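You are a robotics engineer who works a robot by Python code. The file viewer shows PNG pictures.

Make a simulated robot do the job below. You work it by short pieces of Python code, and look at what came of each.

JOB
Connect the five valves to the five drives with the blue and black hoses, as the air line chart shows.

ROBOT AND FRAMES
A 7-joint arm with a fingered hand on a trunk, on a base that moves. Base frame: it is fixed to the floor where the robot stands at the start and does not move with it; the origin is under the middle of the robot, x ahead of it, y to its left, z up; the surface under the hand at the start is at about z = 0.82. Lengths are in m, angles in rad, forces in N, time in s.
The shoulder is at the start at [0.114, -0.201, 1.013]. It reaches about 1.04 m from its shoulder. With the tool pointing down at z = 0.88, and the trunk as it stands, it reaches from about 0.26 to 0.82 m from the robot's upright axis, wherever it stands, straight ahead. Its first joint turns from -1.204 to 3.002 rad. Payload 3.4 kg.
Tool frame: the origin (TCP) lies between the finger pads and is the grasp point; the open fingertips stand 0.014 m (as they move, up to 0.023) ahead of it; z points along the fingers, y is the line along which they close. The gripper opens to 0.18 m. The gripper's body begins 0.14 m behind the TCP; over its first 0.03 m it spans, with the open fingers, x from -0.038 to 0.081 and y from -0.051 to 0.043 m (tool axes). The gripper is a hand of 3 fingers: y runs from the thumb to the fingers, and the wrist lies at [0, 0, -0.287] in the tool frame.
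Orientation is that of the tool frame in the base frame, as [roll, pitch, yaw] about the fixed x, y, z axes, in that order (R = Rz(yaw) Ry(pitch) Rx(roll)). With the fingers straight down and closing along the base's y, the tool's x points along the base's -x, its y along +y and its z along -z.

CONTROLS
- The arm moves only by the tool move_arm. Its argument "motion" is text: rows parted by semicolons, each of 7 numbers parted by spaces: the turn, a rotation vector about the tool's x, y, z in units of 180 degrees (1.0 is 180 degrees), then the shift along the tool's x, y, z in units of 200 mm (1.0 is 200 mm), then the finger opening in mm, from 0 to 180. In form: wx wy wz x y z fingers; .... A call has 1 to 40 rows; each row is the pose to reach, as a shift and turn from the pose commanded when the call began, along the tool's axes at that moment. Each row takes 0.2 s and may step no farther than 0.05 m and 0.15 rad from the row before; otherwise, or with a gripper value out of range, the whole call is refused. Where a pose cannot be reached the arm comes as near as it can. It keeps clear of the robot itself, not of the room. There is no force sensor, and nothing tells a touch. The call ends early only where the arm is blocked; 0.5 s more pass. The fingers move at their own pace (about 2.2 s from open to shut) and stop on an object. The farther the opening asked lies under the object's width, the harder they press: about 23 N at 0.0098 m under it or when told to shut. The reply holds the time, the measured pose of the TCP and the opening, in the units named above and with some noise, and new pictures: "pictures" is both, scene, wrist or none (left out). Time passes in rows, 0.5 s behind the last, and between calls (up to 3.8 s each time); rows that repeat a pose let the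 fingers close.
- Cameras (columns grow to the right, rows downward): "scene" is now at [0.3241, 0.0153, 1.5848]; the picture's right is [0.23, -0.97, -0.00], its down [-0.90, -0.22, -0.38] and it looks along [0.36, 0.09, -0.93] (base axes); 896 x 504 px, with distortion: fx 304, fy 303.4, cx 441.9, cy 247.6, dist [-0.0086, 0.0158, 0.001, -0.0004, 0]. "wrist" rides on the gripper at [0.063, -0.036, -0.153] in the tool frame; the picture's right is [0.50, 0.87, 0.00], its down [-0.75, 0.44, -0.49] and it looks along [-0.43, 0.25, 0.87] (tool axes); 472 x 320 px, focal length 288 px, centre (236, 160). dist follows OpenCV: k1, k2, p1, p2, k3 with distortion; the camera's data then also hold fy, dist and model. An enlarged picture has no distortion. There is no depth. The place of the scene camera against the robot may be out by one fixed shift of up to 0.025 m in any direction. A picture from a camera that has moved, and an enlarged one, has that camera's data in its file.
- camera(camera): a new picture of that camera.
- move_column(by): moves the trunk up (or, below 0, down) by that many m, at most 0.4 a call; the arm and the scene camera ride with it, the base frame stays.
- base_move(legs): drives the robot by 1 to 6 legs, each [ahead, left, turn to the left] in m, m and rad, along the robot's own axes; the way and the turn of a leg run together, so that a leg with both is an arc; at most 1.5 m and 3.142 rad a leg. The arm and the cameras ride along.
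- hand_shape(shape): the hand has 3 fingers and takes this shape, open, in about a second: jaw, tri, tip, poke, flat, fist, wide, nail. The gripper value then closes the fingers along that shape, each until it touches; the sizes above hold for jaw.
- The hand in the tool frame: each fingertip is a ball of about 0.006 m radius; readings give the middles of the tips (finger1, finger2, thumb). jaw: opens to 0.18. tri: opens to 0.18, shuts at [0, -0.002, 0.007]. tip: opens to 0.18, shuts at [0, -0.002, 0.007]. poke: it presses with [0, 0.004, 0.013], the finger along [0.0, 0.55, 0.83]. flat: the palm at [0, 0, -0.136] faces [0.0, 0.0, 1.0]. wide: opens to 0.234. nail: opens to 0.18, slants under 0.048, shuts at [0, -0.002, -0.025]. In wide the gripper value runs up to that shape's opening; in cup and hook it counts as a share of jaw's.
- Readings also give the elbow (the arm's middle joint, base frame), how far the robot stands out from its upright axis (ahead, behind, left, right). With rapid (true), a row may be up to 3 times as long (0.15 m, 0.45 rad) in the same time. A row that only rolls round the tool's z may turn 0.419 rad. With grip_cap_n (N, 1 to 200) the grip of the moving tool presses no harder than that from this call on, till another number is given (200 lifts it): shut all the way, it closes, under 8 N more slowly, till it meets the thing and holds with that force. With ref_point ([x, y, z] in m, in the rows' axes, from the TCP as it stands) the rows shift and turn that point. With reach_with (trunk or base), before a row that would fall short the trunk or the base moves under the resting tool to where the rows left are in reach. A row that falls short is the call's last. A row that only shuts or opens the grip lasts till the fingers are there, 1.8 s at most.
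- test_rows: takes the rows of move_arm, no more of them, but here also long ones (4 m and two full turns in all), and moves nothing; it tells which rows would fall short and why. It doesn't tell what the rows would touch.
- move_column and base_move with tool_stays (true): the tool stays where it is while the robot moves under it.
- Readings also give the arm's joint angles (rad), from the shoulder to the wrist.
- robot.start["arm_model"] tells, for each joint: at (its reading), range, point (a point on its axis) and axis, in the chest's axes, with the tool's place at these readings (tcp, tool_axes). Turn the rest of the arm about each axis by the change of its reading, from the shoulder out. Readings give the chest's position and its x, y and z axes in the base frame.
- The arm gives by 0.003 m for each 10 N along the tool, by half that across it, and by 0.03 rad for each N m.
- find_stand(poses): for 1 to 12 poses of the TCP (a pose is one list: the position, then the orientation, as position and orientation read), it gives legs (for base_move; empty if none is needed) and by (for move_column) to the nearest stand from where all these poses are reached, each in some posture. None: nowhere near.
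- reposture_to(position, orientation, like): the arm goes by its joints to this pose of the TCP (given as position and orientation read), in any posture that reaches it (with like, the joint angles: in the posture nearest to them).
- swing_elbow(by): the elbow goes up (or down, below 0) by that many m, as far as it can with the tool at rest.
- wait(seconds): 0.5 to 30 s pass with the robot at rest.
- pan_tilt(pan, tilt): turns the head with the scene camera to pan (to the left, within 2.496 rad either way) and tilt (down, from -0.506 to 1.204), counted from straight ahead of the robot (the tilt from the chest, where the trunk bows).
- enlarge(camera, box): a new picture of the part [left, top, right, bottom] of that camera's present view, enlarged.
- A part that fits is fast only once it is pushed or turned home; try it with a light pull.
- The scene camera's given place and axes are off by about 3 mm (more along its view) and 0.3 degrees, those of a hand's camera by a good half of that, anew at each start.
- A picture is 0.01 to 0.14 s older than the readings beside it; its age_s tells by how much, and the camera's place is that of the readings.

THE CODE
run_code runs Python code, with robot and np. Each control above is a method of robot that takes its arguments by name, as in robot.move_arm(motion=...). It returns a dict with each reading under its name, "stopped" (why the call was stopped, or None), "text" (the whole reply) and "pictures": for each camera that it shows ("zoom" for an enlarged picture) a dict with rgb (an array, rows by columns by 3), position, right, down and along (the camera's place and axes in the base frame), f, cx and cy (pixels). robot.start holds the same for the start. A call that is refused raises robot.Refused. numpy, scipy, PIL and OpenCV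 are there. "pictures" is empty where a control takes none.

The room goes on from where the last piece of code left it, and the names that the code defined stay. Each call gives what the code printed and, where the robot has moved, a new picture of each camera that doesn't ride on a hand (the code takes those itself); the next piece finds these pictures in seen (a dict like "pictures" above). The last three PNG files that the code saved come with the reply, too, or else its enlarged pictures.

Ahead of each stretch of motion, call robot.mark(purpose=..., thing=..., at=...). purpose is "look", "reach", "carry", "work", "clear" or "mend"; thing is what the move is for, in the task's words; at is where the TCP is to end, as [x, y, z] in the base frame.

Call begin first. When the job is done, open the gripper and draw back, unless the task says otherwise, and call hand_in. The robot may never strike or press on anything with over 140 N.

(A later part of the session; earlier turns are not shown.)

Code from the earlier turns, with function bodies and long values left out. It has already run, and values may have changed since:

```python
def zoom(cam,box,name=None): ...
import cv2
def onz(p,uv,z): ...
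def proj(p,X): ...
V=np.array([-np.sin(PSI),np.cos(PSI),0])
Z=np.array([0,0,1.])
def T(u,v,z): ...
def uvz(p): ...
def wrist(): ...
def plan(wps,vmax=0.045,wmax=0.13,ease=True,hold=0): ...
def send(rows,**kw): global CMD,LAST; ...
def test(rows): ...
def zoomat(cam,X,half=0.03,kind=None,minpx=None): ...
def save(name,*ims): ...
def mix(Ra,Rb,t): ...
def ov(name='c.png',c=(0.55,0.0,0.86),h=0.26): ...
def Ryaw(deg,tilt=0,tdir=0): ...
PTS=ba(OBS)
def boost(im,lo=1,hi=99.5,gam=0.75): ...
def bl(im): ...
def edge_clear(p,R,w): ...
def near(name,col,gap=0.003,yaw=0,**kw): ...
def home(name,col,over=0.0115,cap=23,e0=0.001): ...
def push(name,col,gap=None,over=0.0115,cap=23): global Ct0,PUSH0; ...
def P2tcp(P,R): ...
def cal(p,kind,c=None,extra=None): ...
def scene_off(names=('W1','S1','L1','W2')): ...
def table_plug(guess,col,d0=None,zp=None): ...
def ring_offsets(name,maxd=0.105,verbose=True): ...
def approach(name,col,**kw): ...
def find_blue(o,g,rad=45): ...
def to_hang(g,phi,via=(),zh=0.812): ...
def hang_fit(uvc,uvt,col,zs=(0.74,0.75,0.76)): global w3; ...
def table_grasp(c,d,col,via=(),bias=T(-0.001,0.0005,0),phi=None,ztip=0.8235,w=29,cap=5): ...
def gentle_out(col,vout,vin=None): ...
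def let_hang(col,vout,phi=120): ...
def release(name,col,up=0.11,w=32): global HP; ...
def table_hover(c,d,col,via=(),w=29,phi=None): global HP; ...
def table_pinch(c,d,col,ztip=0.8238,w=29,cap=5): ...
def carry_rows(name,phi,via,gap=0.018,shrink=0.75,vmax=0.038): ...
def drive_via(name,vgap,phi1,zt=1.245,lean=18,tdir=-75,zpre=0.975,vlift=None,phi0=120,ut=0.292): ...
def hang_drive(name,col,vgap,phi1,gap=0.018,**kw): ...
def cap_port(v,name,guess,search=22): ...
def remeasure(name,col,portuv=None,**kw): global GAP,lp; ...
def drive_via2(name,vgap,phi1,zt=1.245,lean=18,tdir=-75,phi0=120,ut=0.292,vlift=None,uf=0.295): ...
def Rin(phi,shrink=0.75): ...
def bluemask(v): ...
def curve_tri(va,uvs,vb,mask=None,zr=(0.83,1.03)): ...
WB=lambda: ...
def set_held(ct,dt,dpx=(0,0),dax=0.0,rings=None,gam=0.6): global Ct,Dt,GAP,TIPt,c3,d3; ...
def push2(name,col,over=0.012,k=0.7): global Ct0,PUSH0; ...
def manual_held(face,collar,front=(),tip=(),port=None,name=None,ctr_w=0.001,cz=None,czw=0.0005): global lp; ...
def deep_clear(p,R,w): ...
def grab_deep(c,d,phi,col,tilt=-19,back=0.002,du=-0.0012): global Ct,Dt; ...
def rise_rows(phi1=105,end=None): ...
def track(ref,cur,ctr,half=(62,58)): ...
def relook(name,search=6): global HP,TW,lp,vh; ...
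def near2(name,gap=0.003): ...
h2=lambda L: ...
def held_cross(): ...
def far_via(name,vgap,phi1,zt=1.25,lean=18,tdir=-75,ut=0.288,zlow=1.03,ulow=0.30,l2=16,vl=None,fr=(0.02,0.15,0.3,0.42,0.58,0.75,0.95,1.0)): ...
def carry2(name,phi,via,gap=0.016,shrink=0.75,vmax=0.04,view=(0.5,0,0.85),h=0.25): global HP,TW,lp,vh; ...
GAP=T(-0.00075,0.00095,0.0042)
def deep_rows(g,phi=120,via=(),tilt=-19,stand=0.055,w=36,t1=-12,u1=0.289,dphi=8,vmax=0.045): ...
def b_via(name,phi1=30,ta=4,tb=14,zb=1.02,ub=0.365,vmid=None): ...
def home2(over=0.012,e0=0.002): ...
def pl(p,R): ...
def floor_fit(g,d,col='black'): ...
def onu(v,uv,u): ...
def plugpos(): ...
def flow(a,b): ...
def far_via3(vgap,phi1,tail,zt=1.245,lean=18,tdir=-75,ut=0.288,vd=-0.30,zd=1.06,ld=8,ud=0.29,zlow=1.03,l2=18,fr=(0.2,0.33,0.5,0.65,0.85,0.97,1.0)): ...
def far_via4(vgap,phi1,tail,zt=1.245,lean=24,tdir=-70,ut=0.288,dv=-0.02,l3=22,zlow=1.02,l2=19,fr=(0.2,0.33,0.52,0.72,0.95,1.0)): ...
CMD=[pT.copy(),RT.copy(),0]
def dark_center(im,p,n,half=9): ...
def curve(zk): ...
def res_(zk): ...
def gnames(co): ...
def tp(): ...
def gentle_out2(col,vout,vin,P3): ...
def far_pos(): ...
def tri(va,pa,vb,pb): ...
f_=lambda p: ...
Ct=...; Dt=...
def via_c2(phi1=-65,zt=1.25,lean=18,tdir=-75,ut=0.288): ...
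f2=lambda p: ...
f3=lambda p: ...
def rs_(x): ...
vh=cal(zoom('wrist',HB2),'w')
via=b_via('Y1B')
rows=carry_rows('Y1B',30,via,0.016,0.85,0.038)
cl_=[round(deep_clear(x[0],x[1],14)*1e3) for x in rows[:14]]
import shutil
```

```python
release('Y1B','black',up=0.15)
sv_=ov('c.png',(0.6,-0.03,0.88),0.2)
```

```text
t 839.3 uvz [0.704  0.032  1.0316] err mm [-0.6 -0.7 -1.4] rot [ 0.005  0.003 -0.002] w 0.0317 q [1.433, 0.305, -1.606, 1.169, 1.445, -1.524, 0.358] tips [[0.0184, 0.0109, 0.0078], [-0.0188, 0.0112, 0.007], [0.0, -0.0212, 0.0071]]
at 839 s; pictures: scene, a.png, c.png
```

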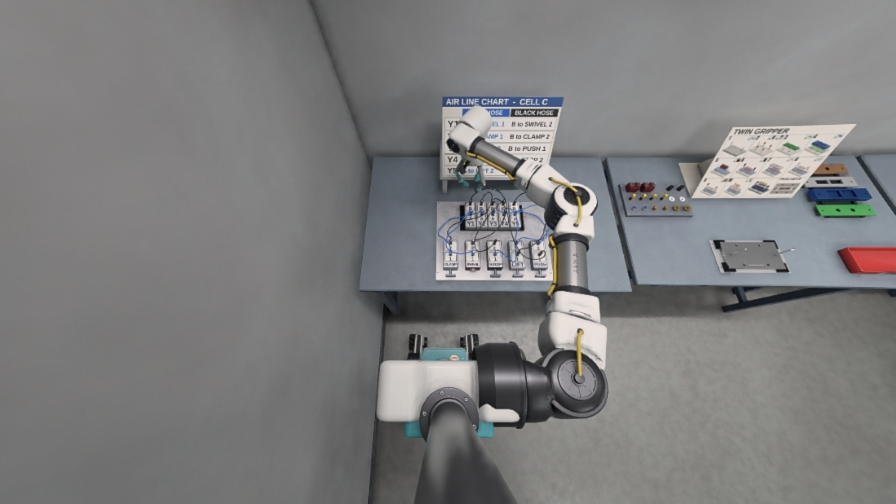

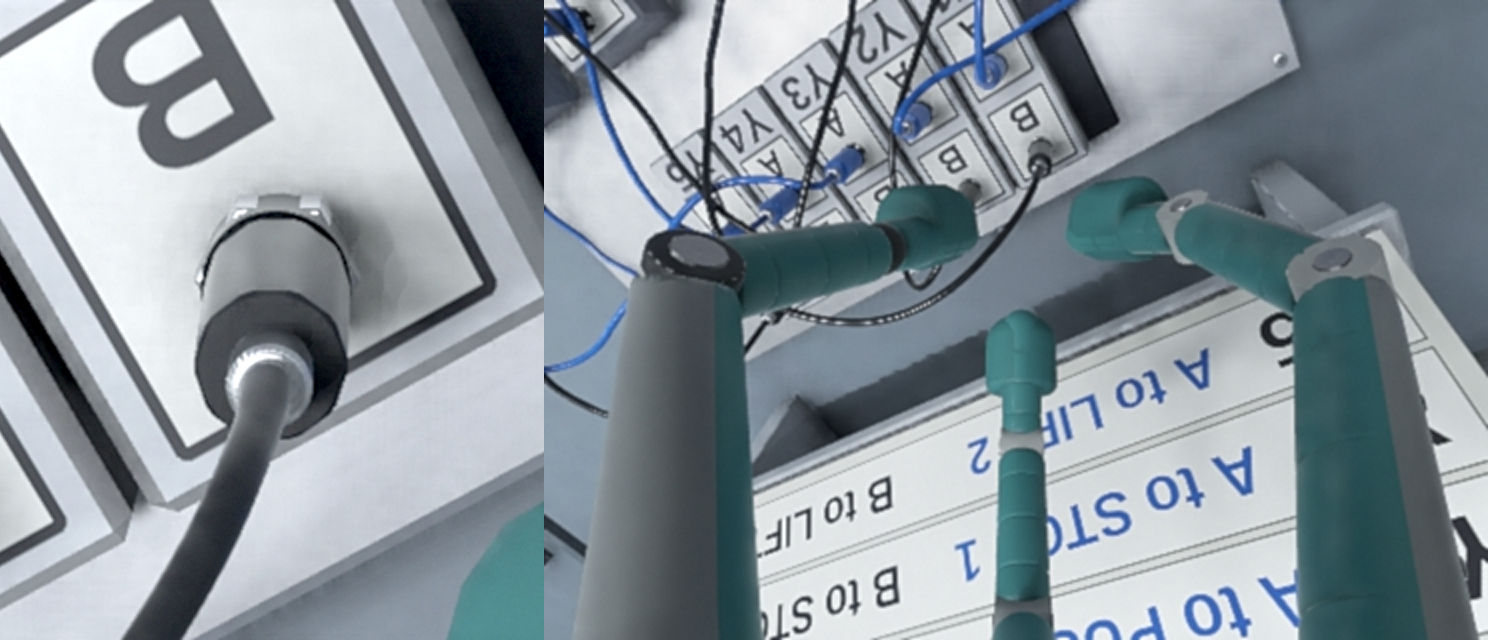

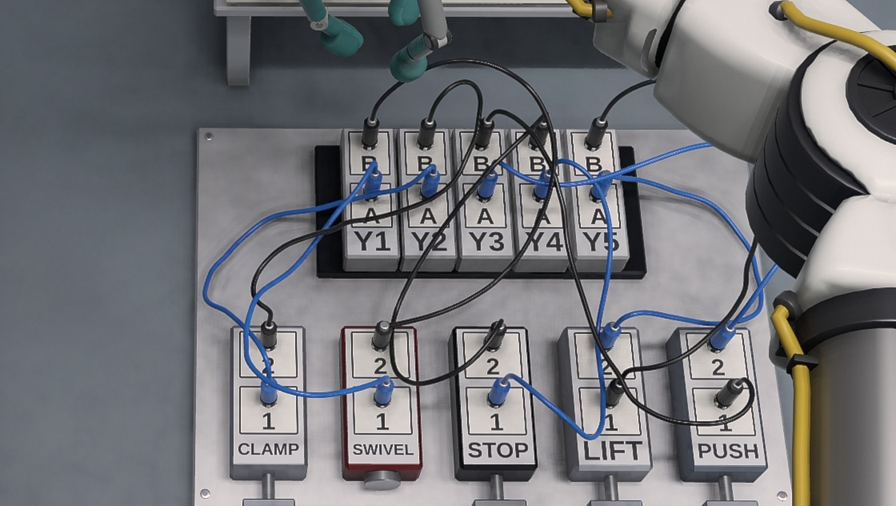

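```python
for pf,Rf in ((T(0.35,-0.16,1.06),Ryaw(75,-10,15)),(T(0.36,-0.2,1.06),Ryaw(80,-5,20)),(T(0.38,-0.2,1.08),Ryaw(80,0))):
    rows=plan([(T(0.62,-0.01,1.10),Ryaw(40,5),50),(T(0.46,-0.10,1.10),mix(Ryaw(40,5),Rf,0.65),125),(pf,Rf,180)],vmax=0.042)
    t_=test(rows)
    if 'every row' in t_: break
if 'every row' in t_:
    robot.mark(purpose='clear',thing='hoses and valves',at=[float(x) for x in pf])
    send(rows)
    WF=cal(wrist(),'w');save('a.png',cv2.resize(boost(WF['rgb'],gam=0.8),None,fx=3,fy=3,interpolation=cv2.INTER_CUBIC))
    BOARD4=cal(zoomat('scene',T(0.59,-0.07,0.88),0.19),'s');save('b.png',cv2.resize(boost(BOARD4['rgb'],gam=0.8),None,fx=2,fy=2,interpolation=cv2.INTER_CUBIC))
```

```text
12 rows: would fall short: row 10, 11, 12 (row 10: joint 4 at its end (1 is at the shoulder); short by 0.036 m and 0.07 rad; another posture of the arm reaches the last pose; with reach_with the robot looks for a place from which the rows are in reach)
fingertips at the last pose, as now bent (base frame): [[0.35, -0.103, 1.051], [0.388, -0.108, 1.057], [0.365, -0.138, 1.051]]
13 rows: would fall short: row 12, 13 (row 12: joint 4 at its end (1 is at the shoulder); short by 0.03 m and 0.052 rad; another posture of the arm reaches the last pose; with reach_with the robot looks for a place from which the rows are in reach)
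fingertips at the last pose, as now bent (base frame): [[0.363, -0.143, 1.052], [0.401, -0.145, 1.055], [0.381, -0.177, 1.052]]
12 rows: every row is in reach
fingertips at the last pose, as now bent (base frame): [[0.383, -0.141, 1.073], [0.421, -0.143, 1.073], [0.4, -0.175, 1.073]]
t 842.9 uvz [ 0.3794 -0.1991  1.0802] err mm [-0.7  0.9  0.2] rot [-0.     0.004 -0.003] w 0.1797 q [1.368, 1.445, -1.529, 2.468, 1.429, -1.496, -0.36] tips [[0.0827, 0.0482, 0.0069], [-0.0836, 0.0474, 0.0072], [-0.0005, -0.0974, 0.0075]]
at 843 s; pictures: scene, a.png, b.png
```

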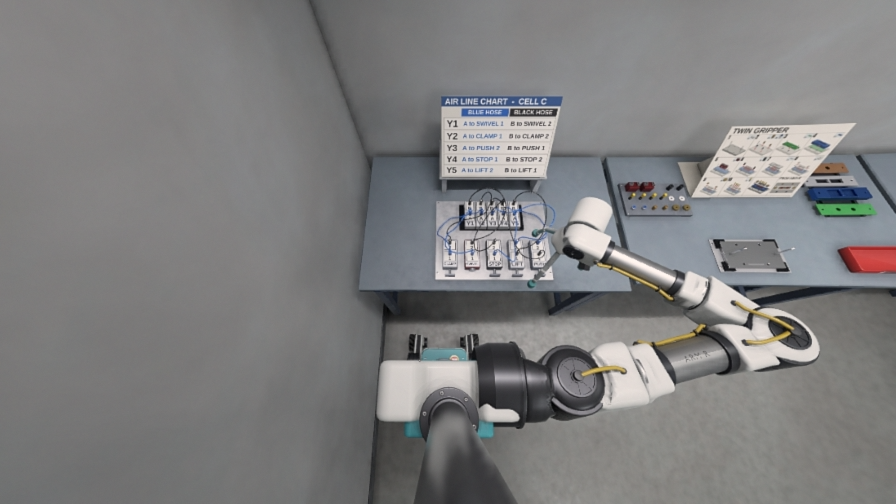

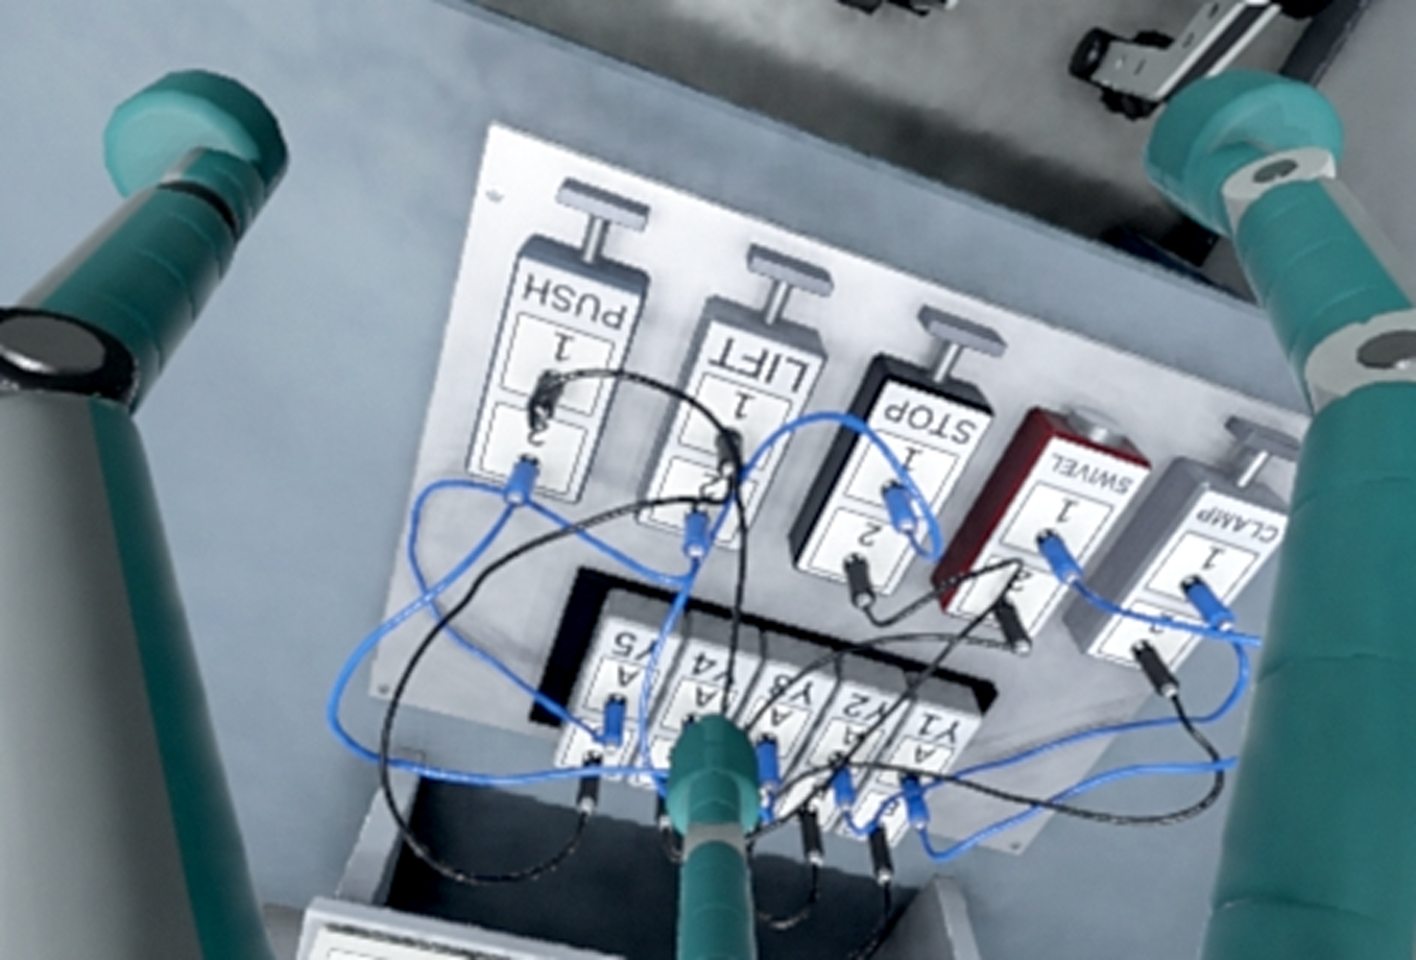

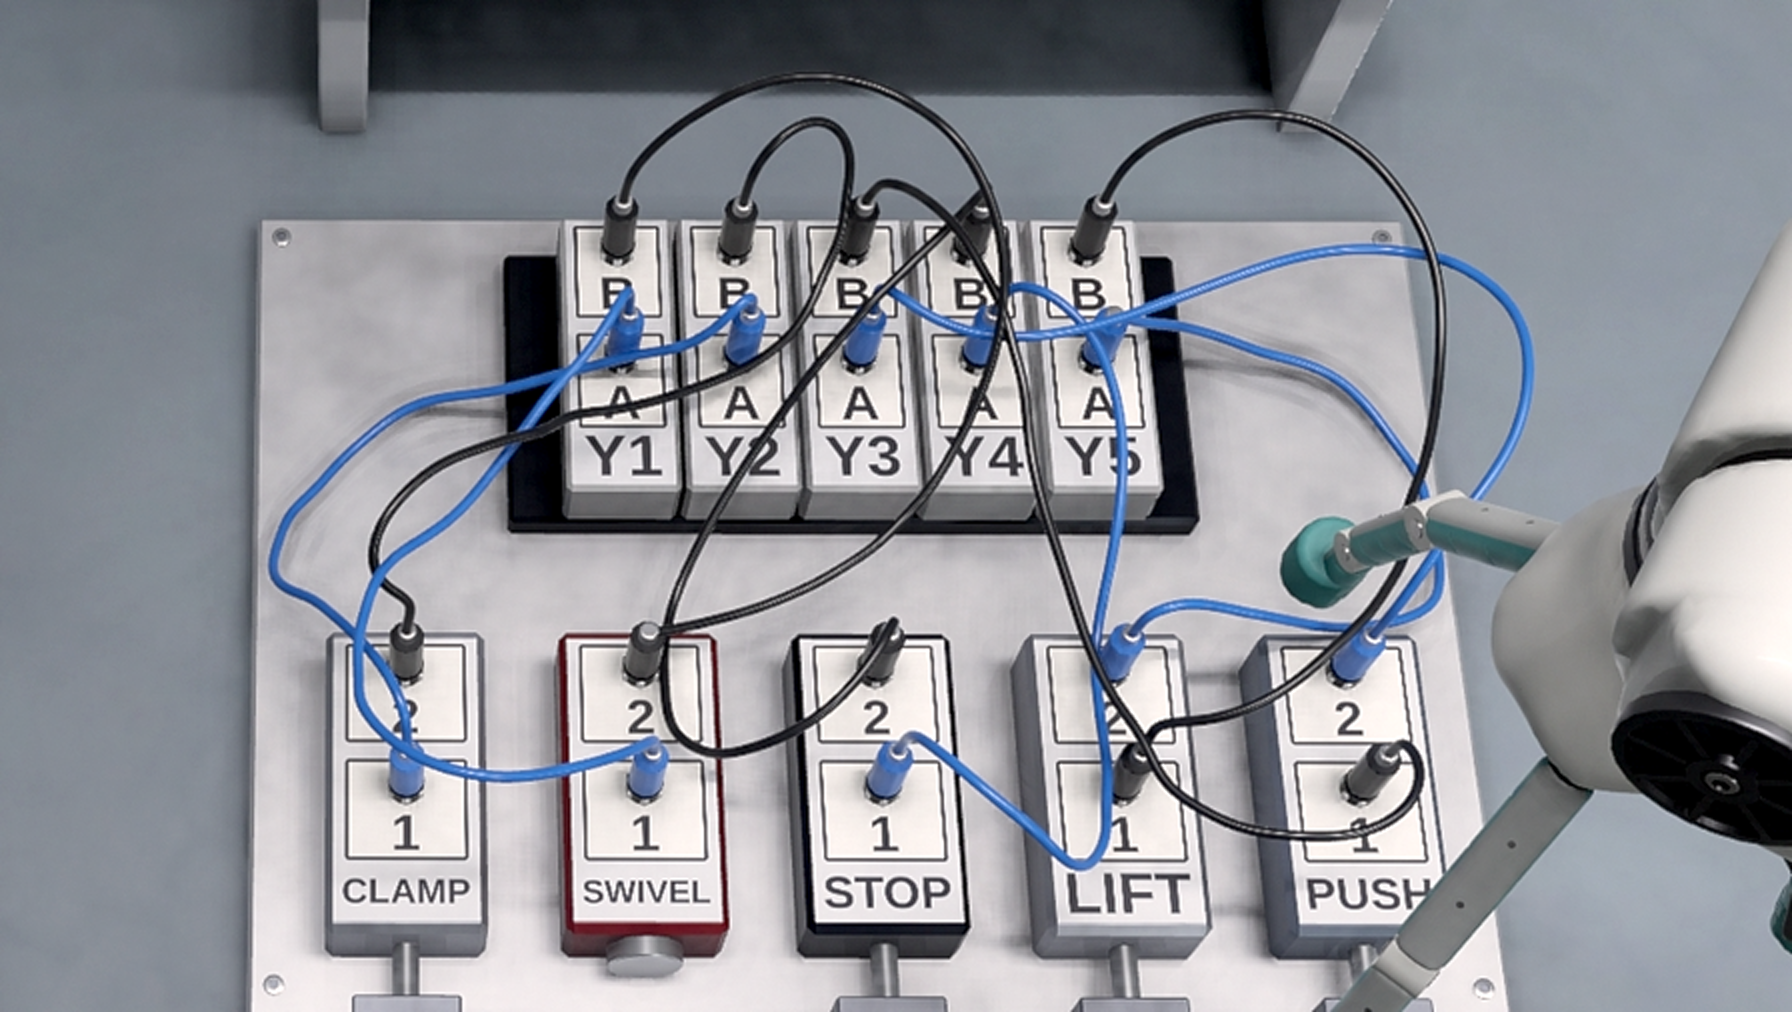

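```python
zc=zoom('scene',[425,92,585,182]);save('c.png',zc['rgb'])
def tile(cam,name,hw=0.02):
    X=PTS[name]+0.012*Z;v_=cal(zoomat(cam,X,0.02),cam[0]);q=proj(v_,X);up=proj(v_,X+0.01*Z)-q;a=np.degrees(np.arctan2(up[0],-up[1]))
    s=v_['f']/((X-v_['position'])@v_['along']);k=150/(hw*s);M=cv2.getRotationMatrix2D((float(q[0]),float(q[1])),a,k);M[:,2]+=np.array([150,170])-q
    im=cv2.warpAffine(boost(v_['rgb'],gam=0.65),M,(300,340),flags=cv2.INTER_CUBIC);cv2.putText(im,name,(5,25),cv2.FONT_HERSHEY_SIMPLEX,0.9,(255,0,0),2);return im
print(list(PTS))
save('a.png',np.vstack([np.hstack([tile('wrist',n+k_) for n in 'CWSLP']) for k_ in '21']))
save('b.png',np.vstack([np.hstack([tile('wrist','Y%d%s'%(n,k_)) for n in range(1,6)]) for k_ in 'BA']))
```

```text
['C1', 'C2', 'L1', 'L2', 'P1', 'P2', 'S1', 'S2', 'W1', 'W2', 'Y1A', 'Y1B', 'Y2A', 'Y2B', 'Y3A', 'Y3B', 'Y4A', 'Y4B', 'Y5A', 'Y5B', 'bn1', 'bn1tip', 'bn2', 'bn3', 'bn3tip', 'bn4', 'screw', 'screw2']
at 843 s; pictures: c.png, a.png, b.png
```

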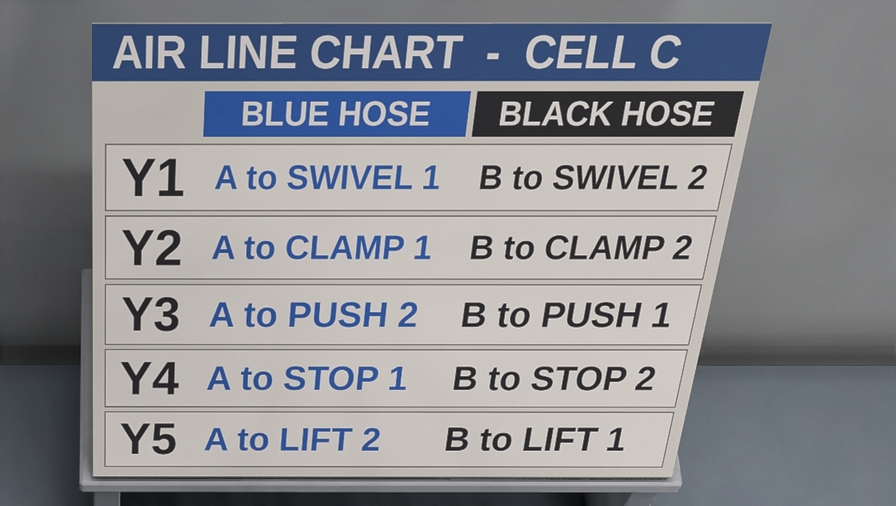

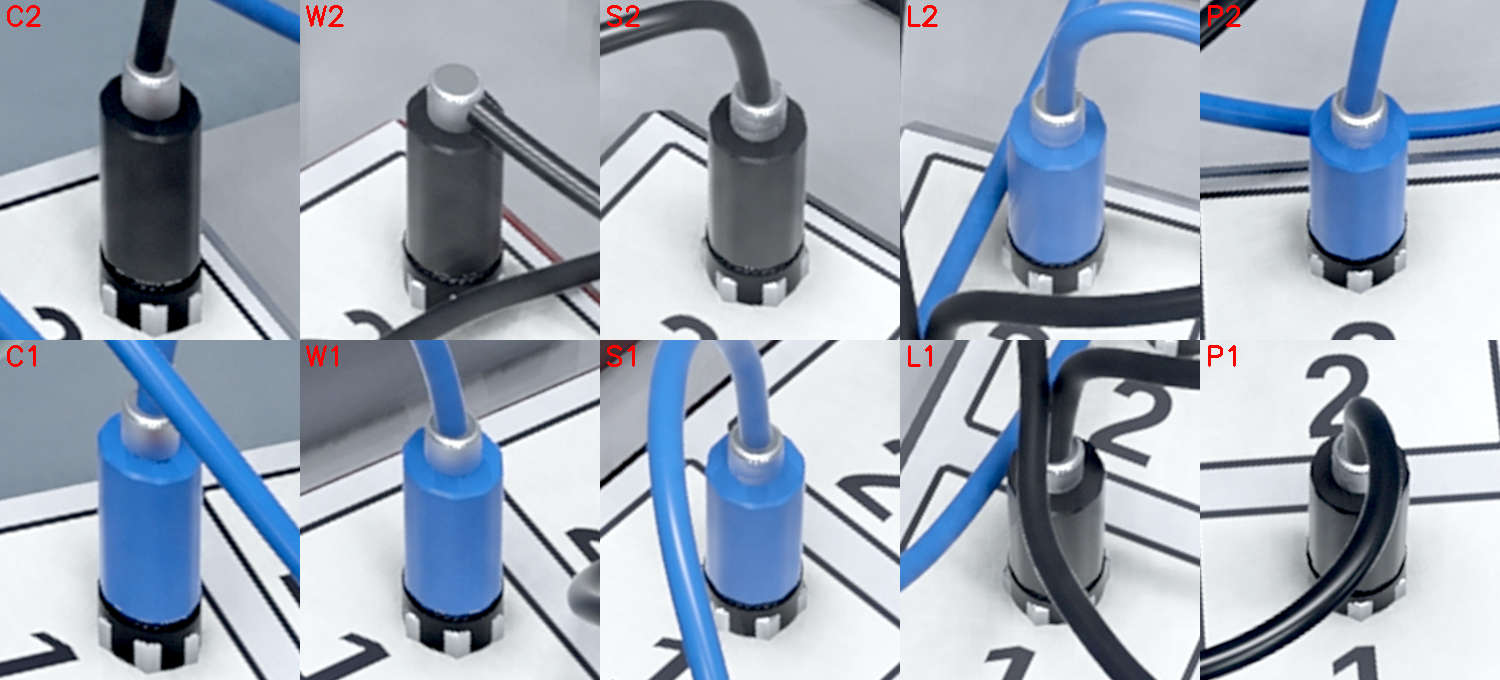

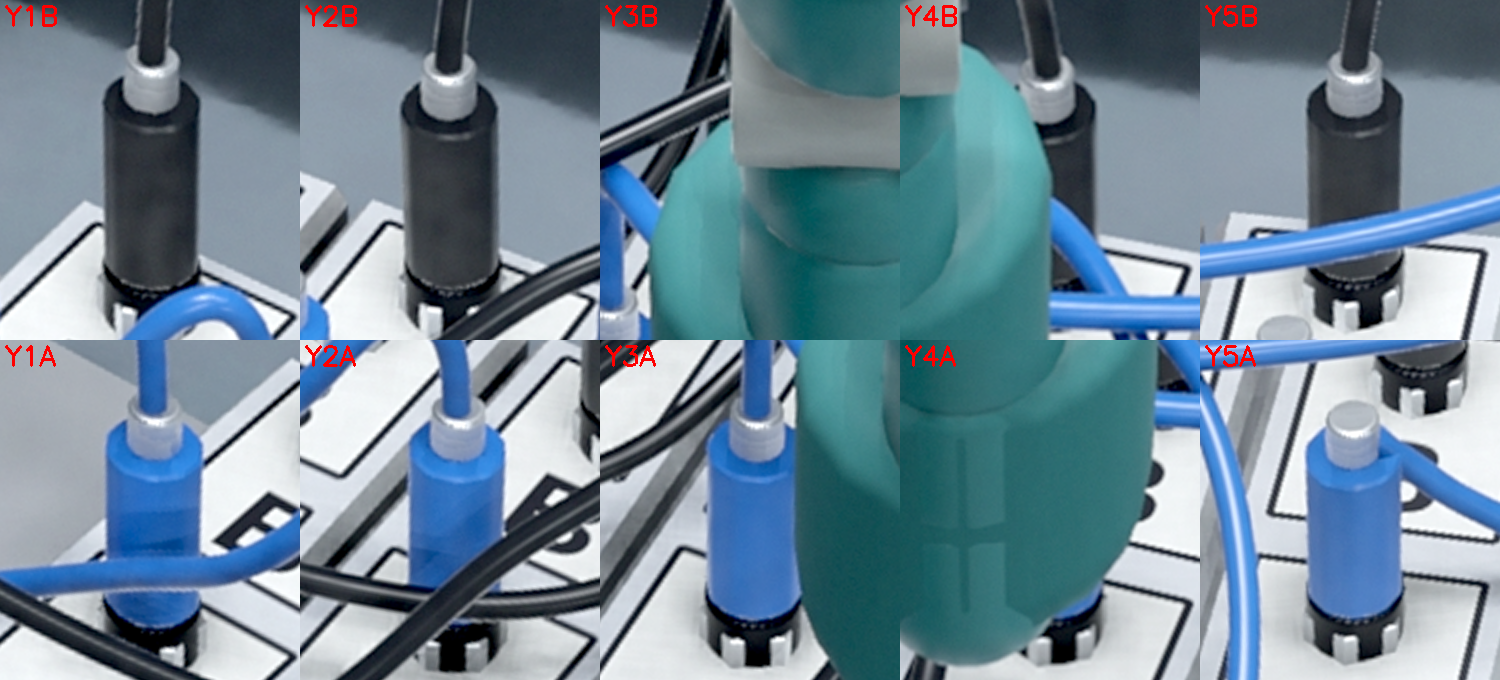

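```python
zv_=zoomat('scene',T(0.685,-0.062,0.885),0.05,minpx=20);save('a.png',cv2.resize(boost(zv_['rgb'],gam=0.7),None,fx=2,fy=2,interpolation=cv2.INTER_CUBIC))
zo_=zoom('scene',[340,80,896,393]);save('b.png',cv2.resize(zo_['rgb'],None,fx=1.5,fy=1.5,interpolation=cv2.INTER_CUBIC))
```

```text
at 843 s; pictures: a.png, b.png
```

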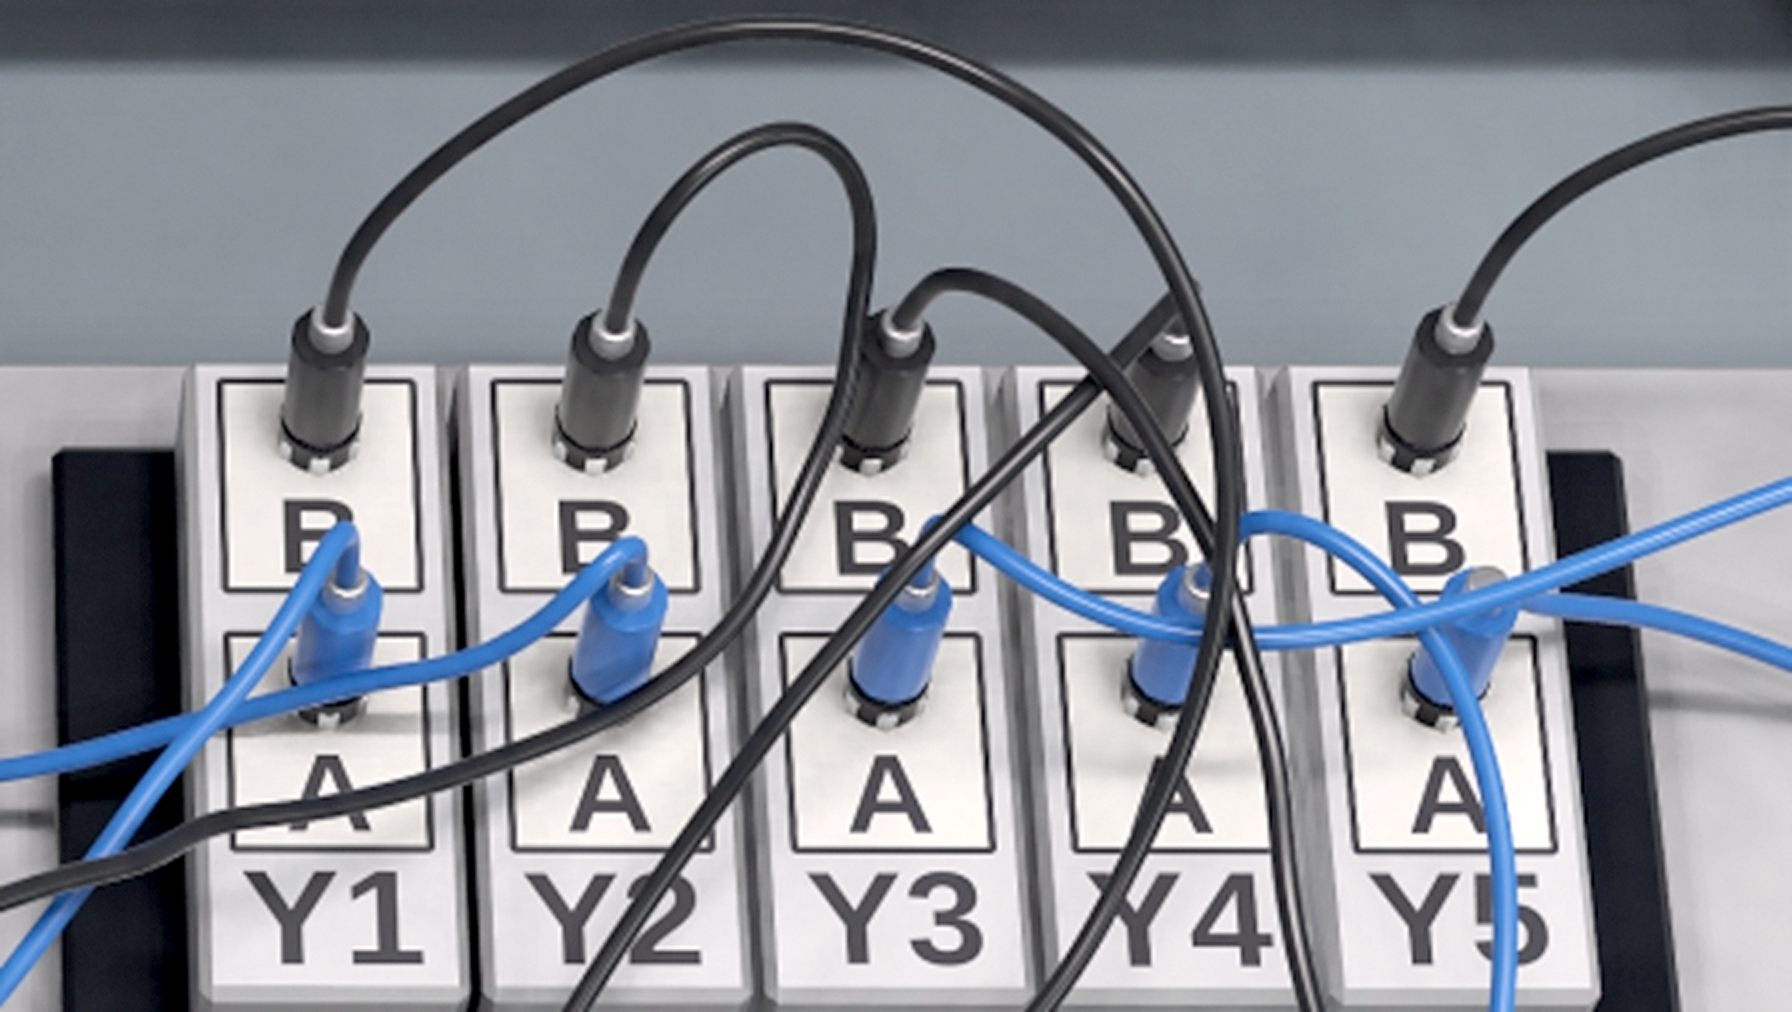

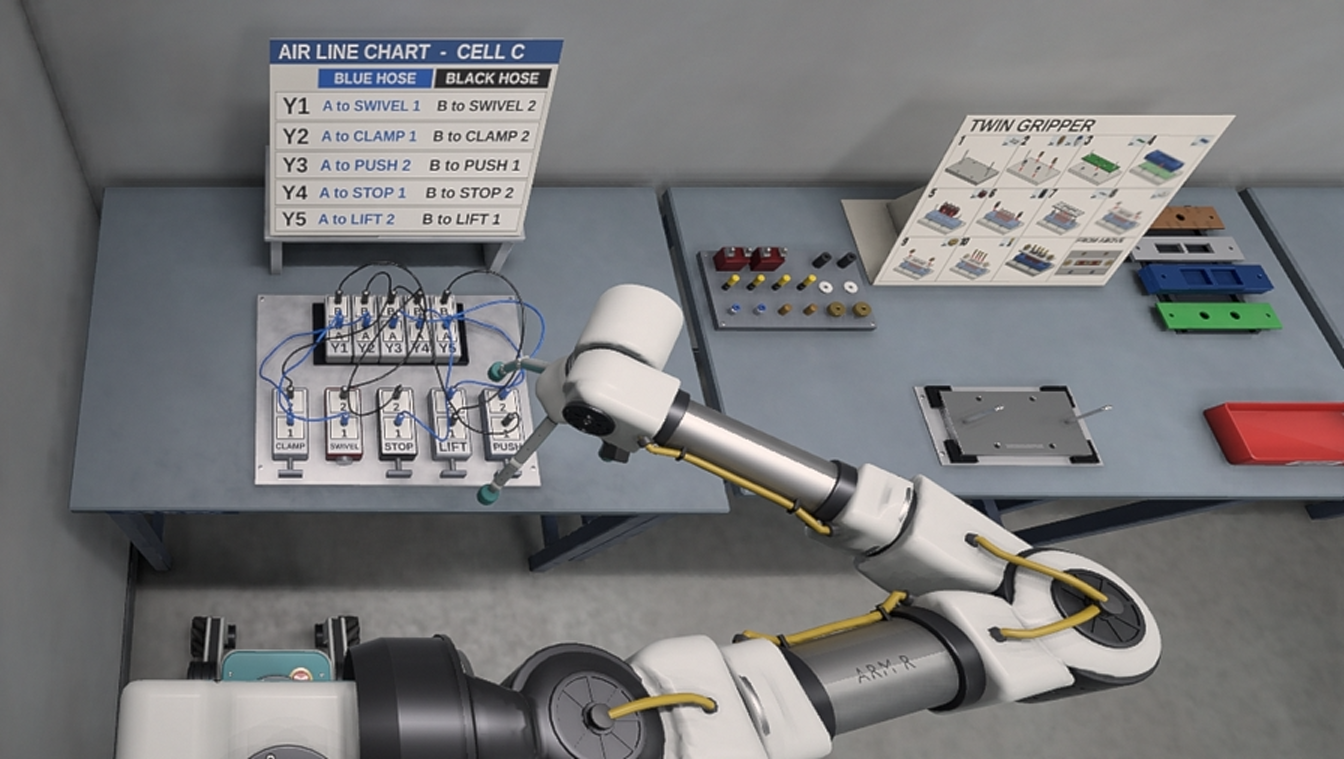

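Request:
hand_in()

```text
Handed in.
```

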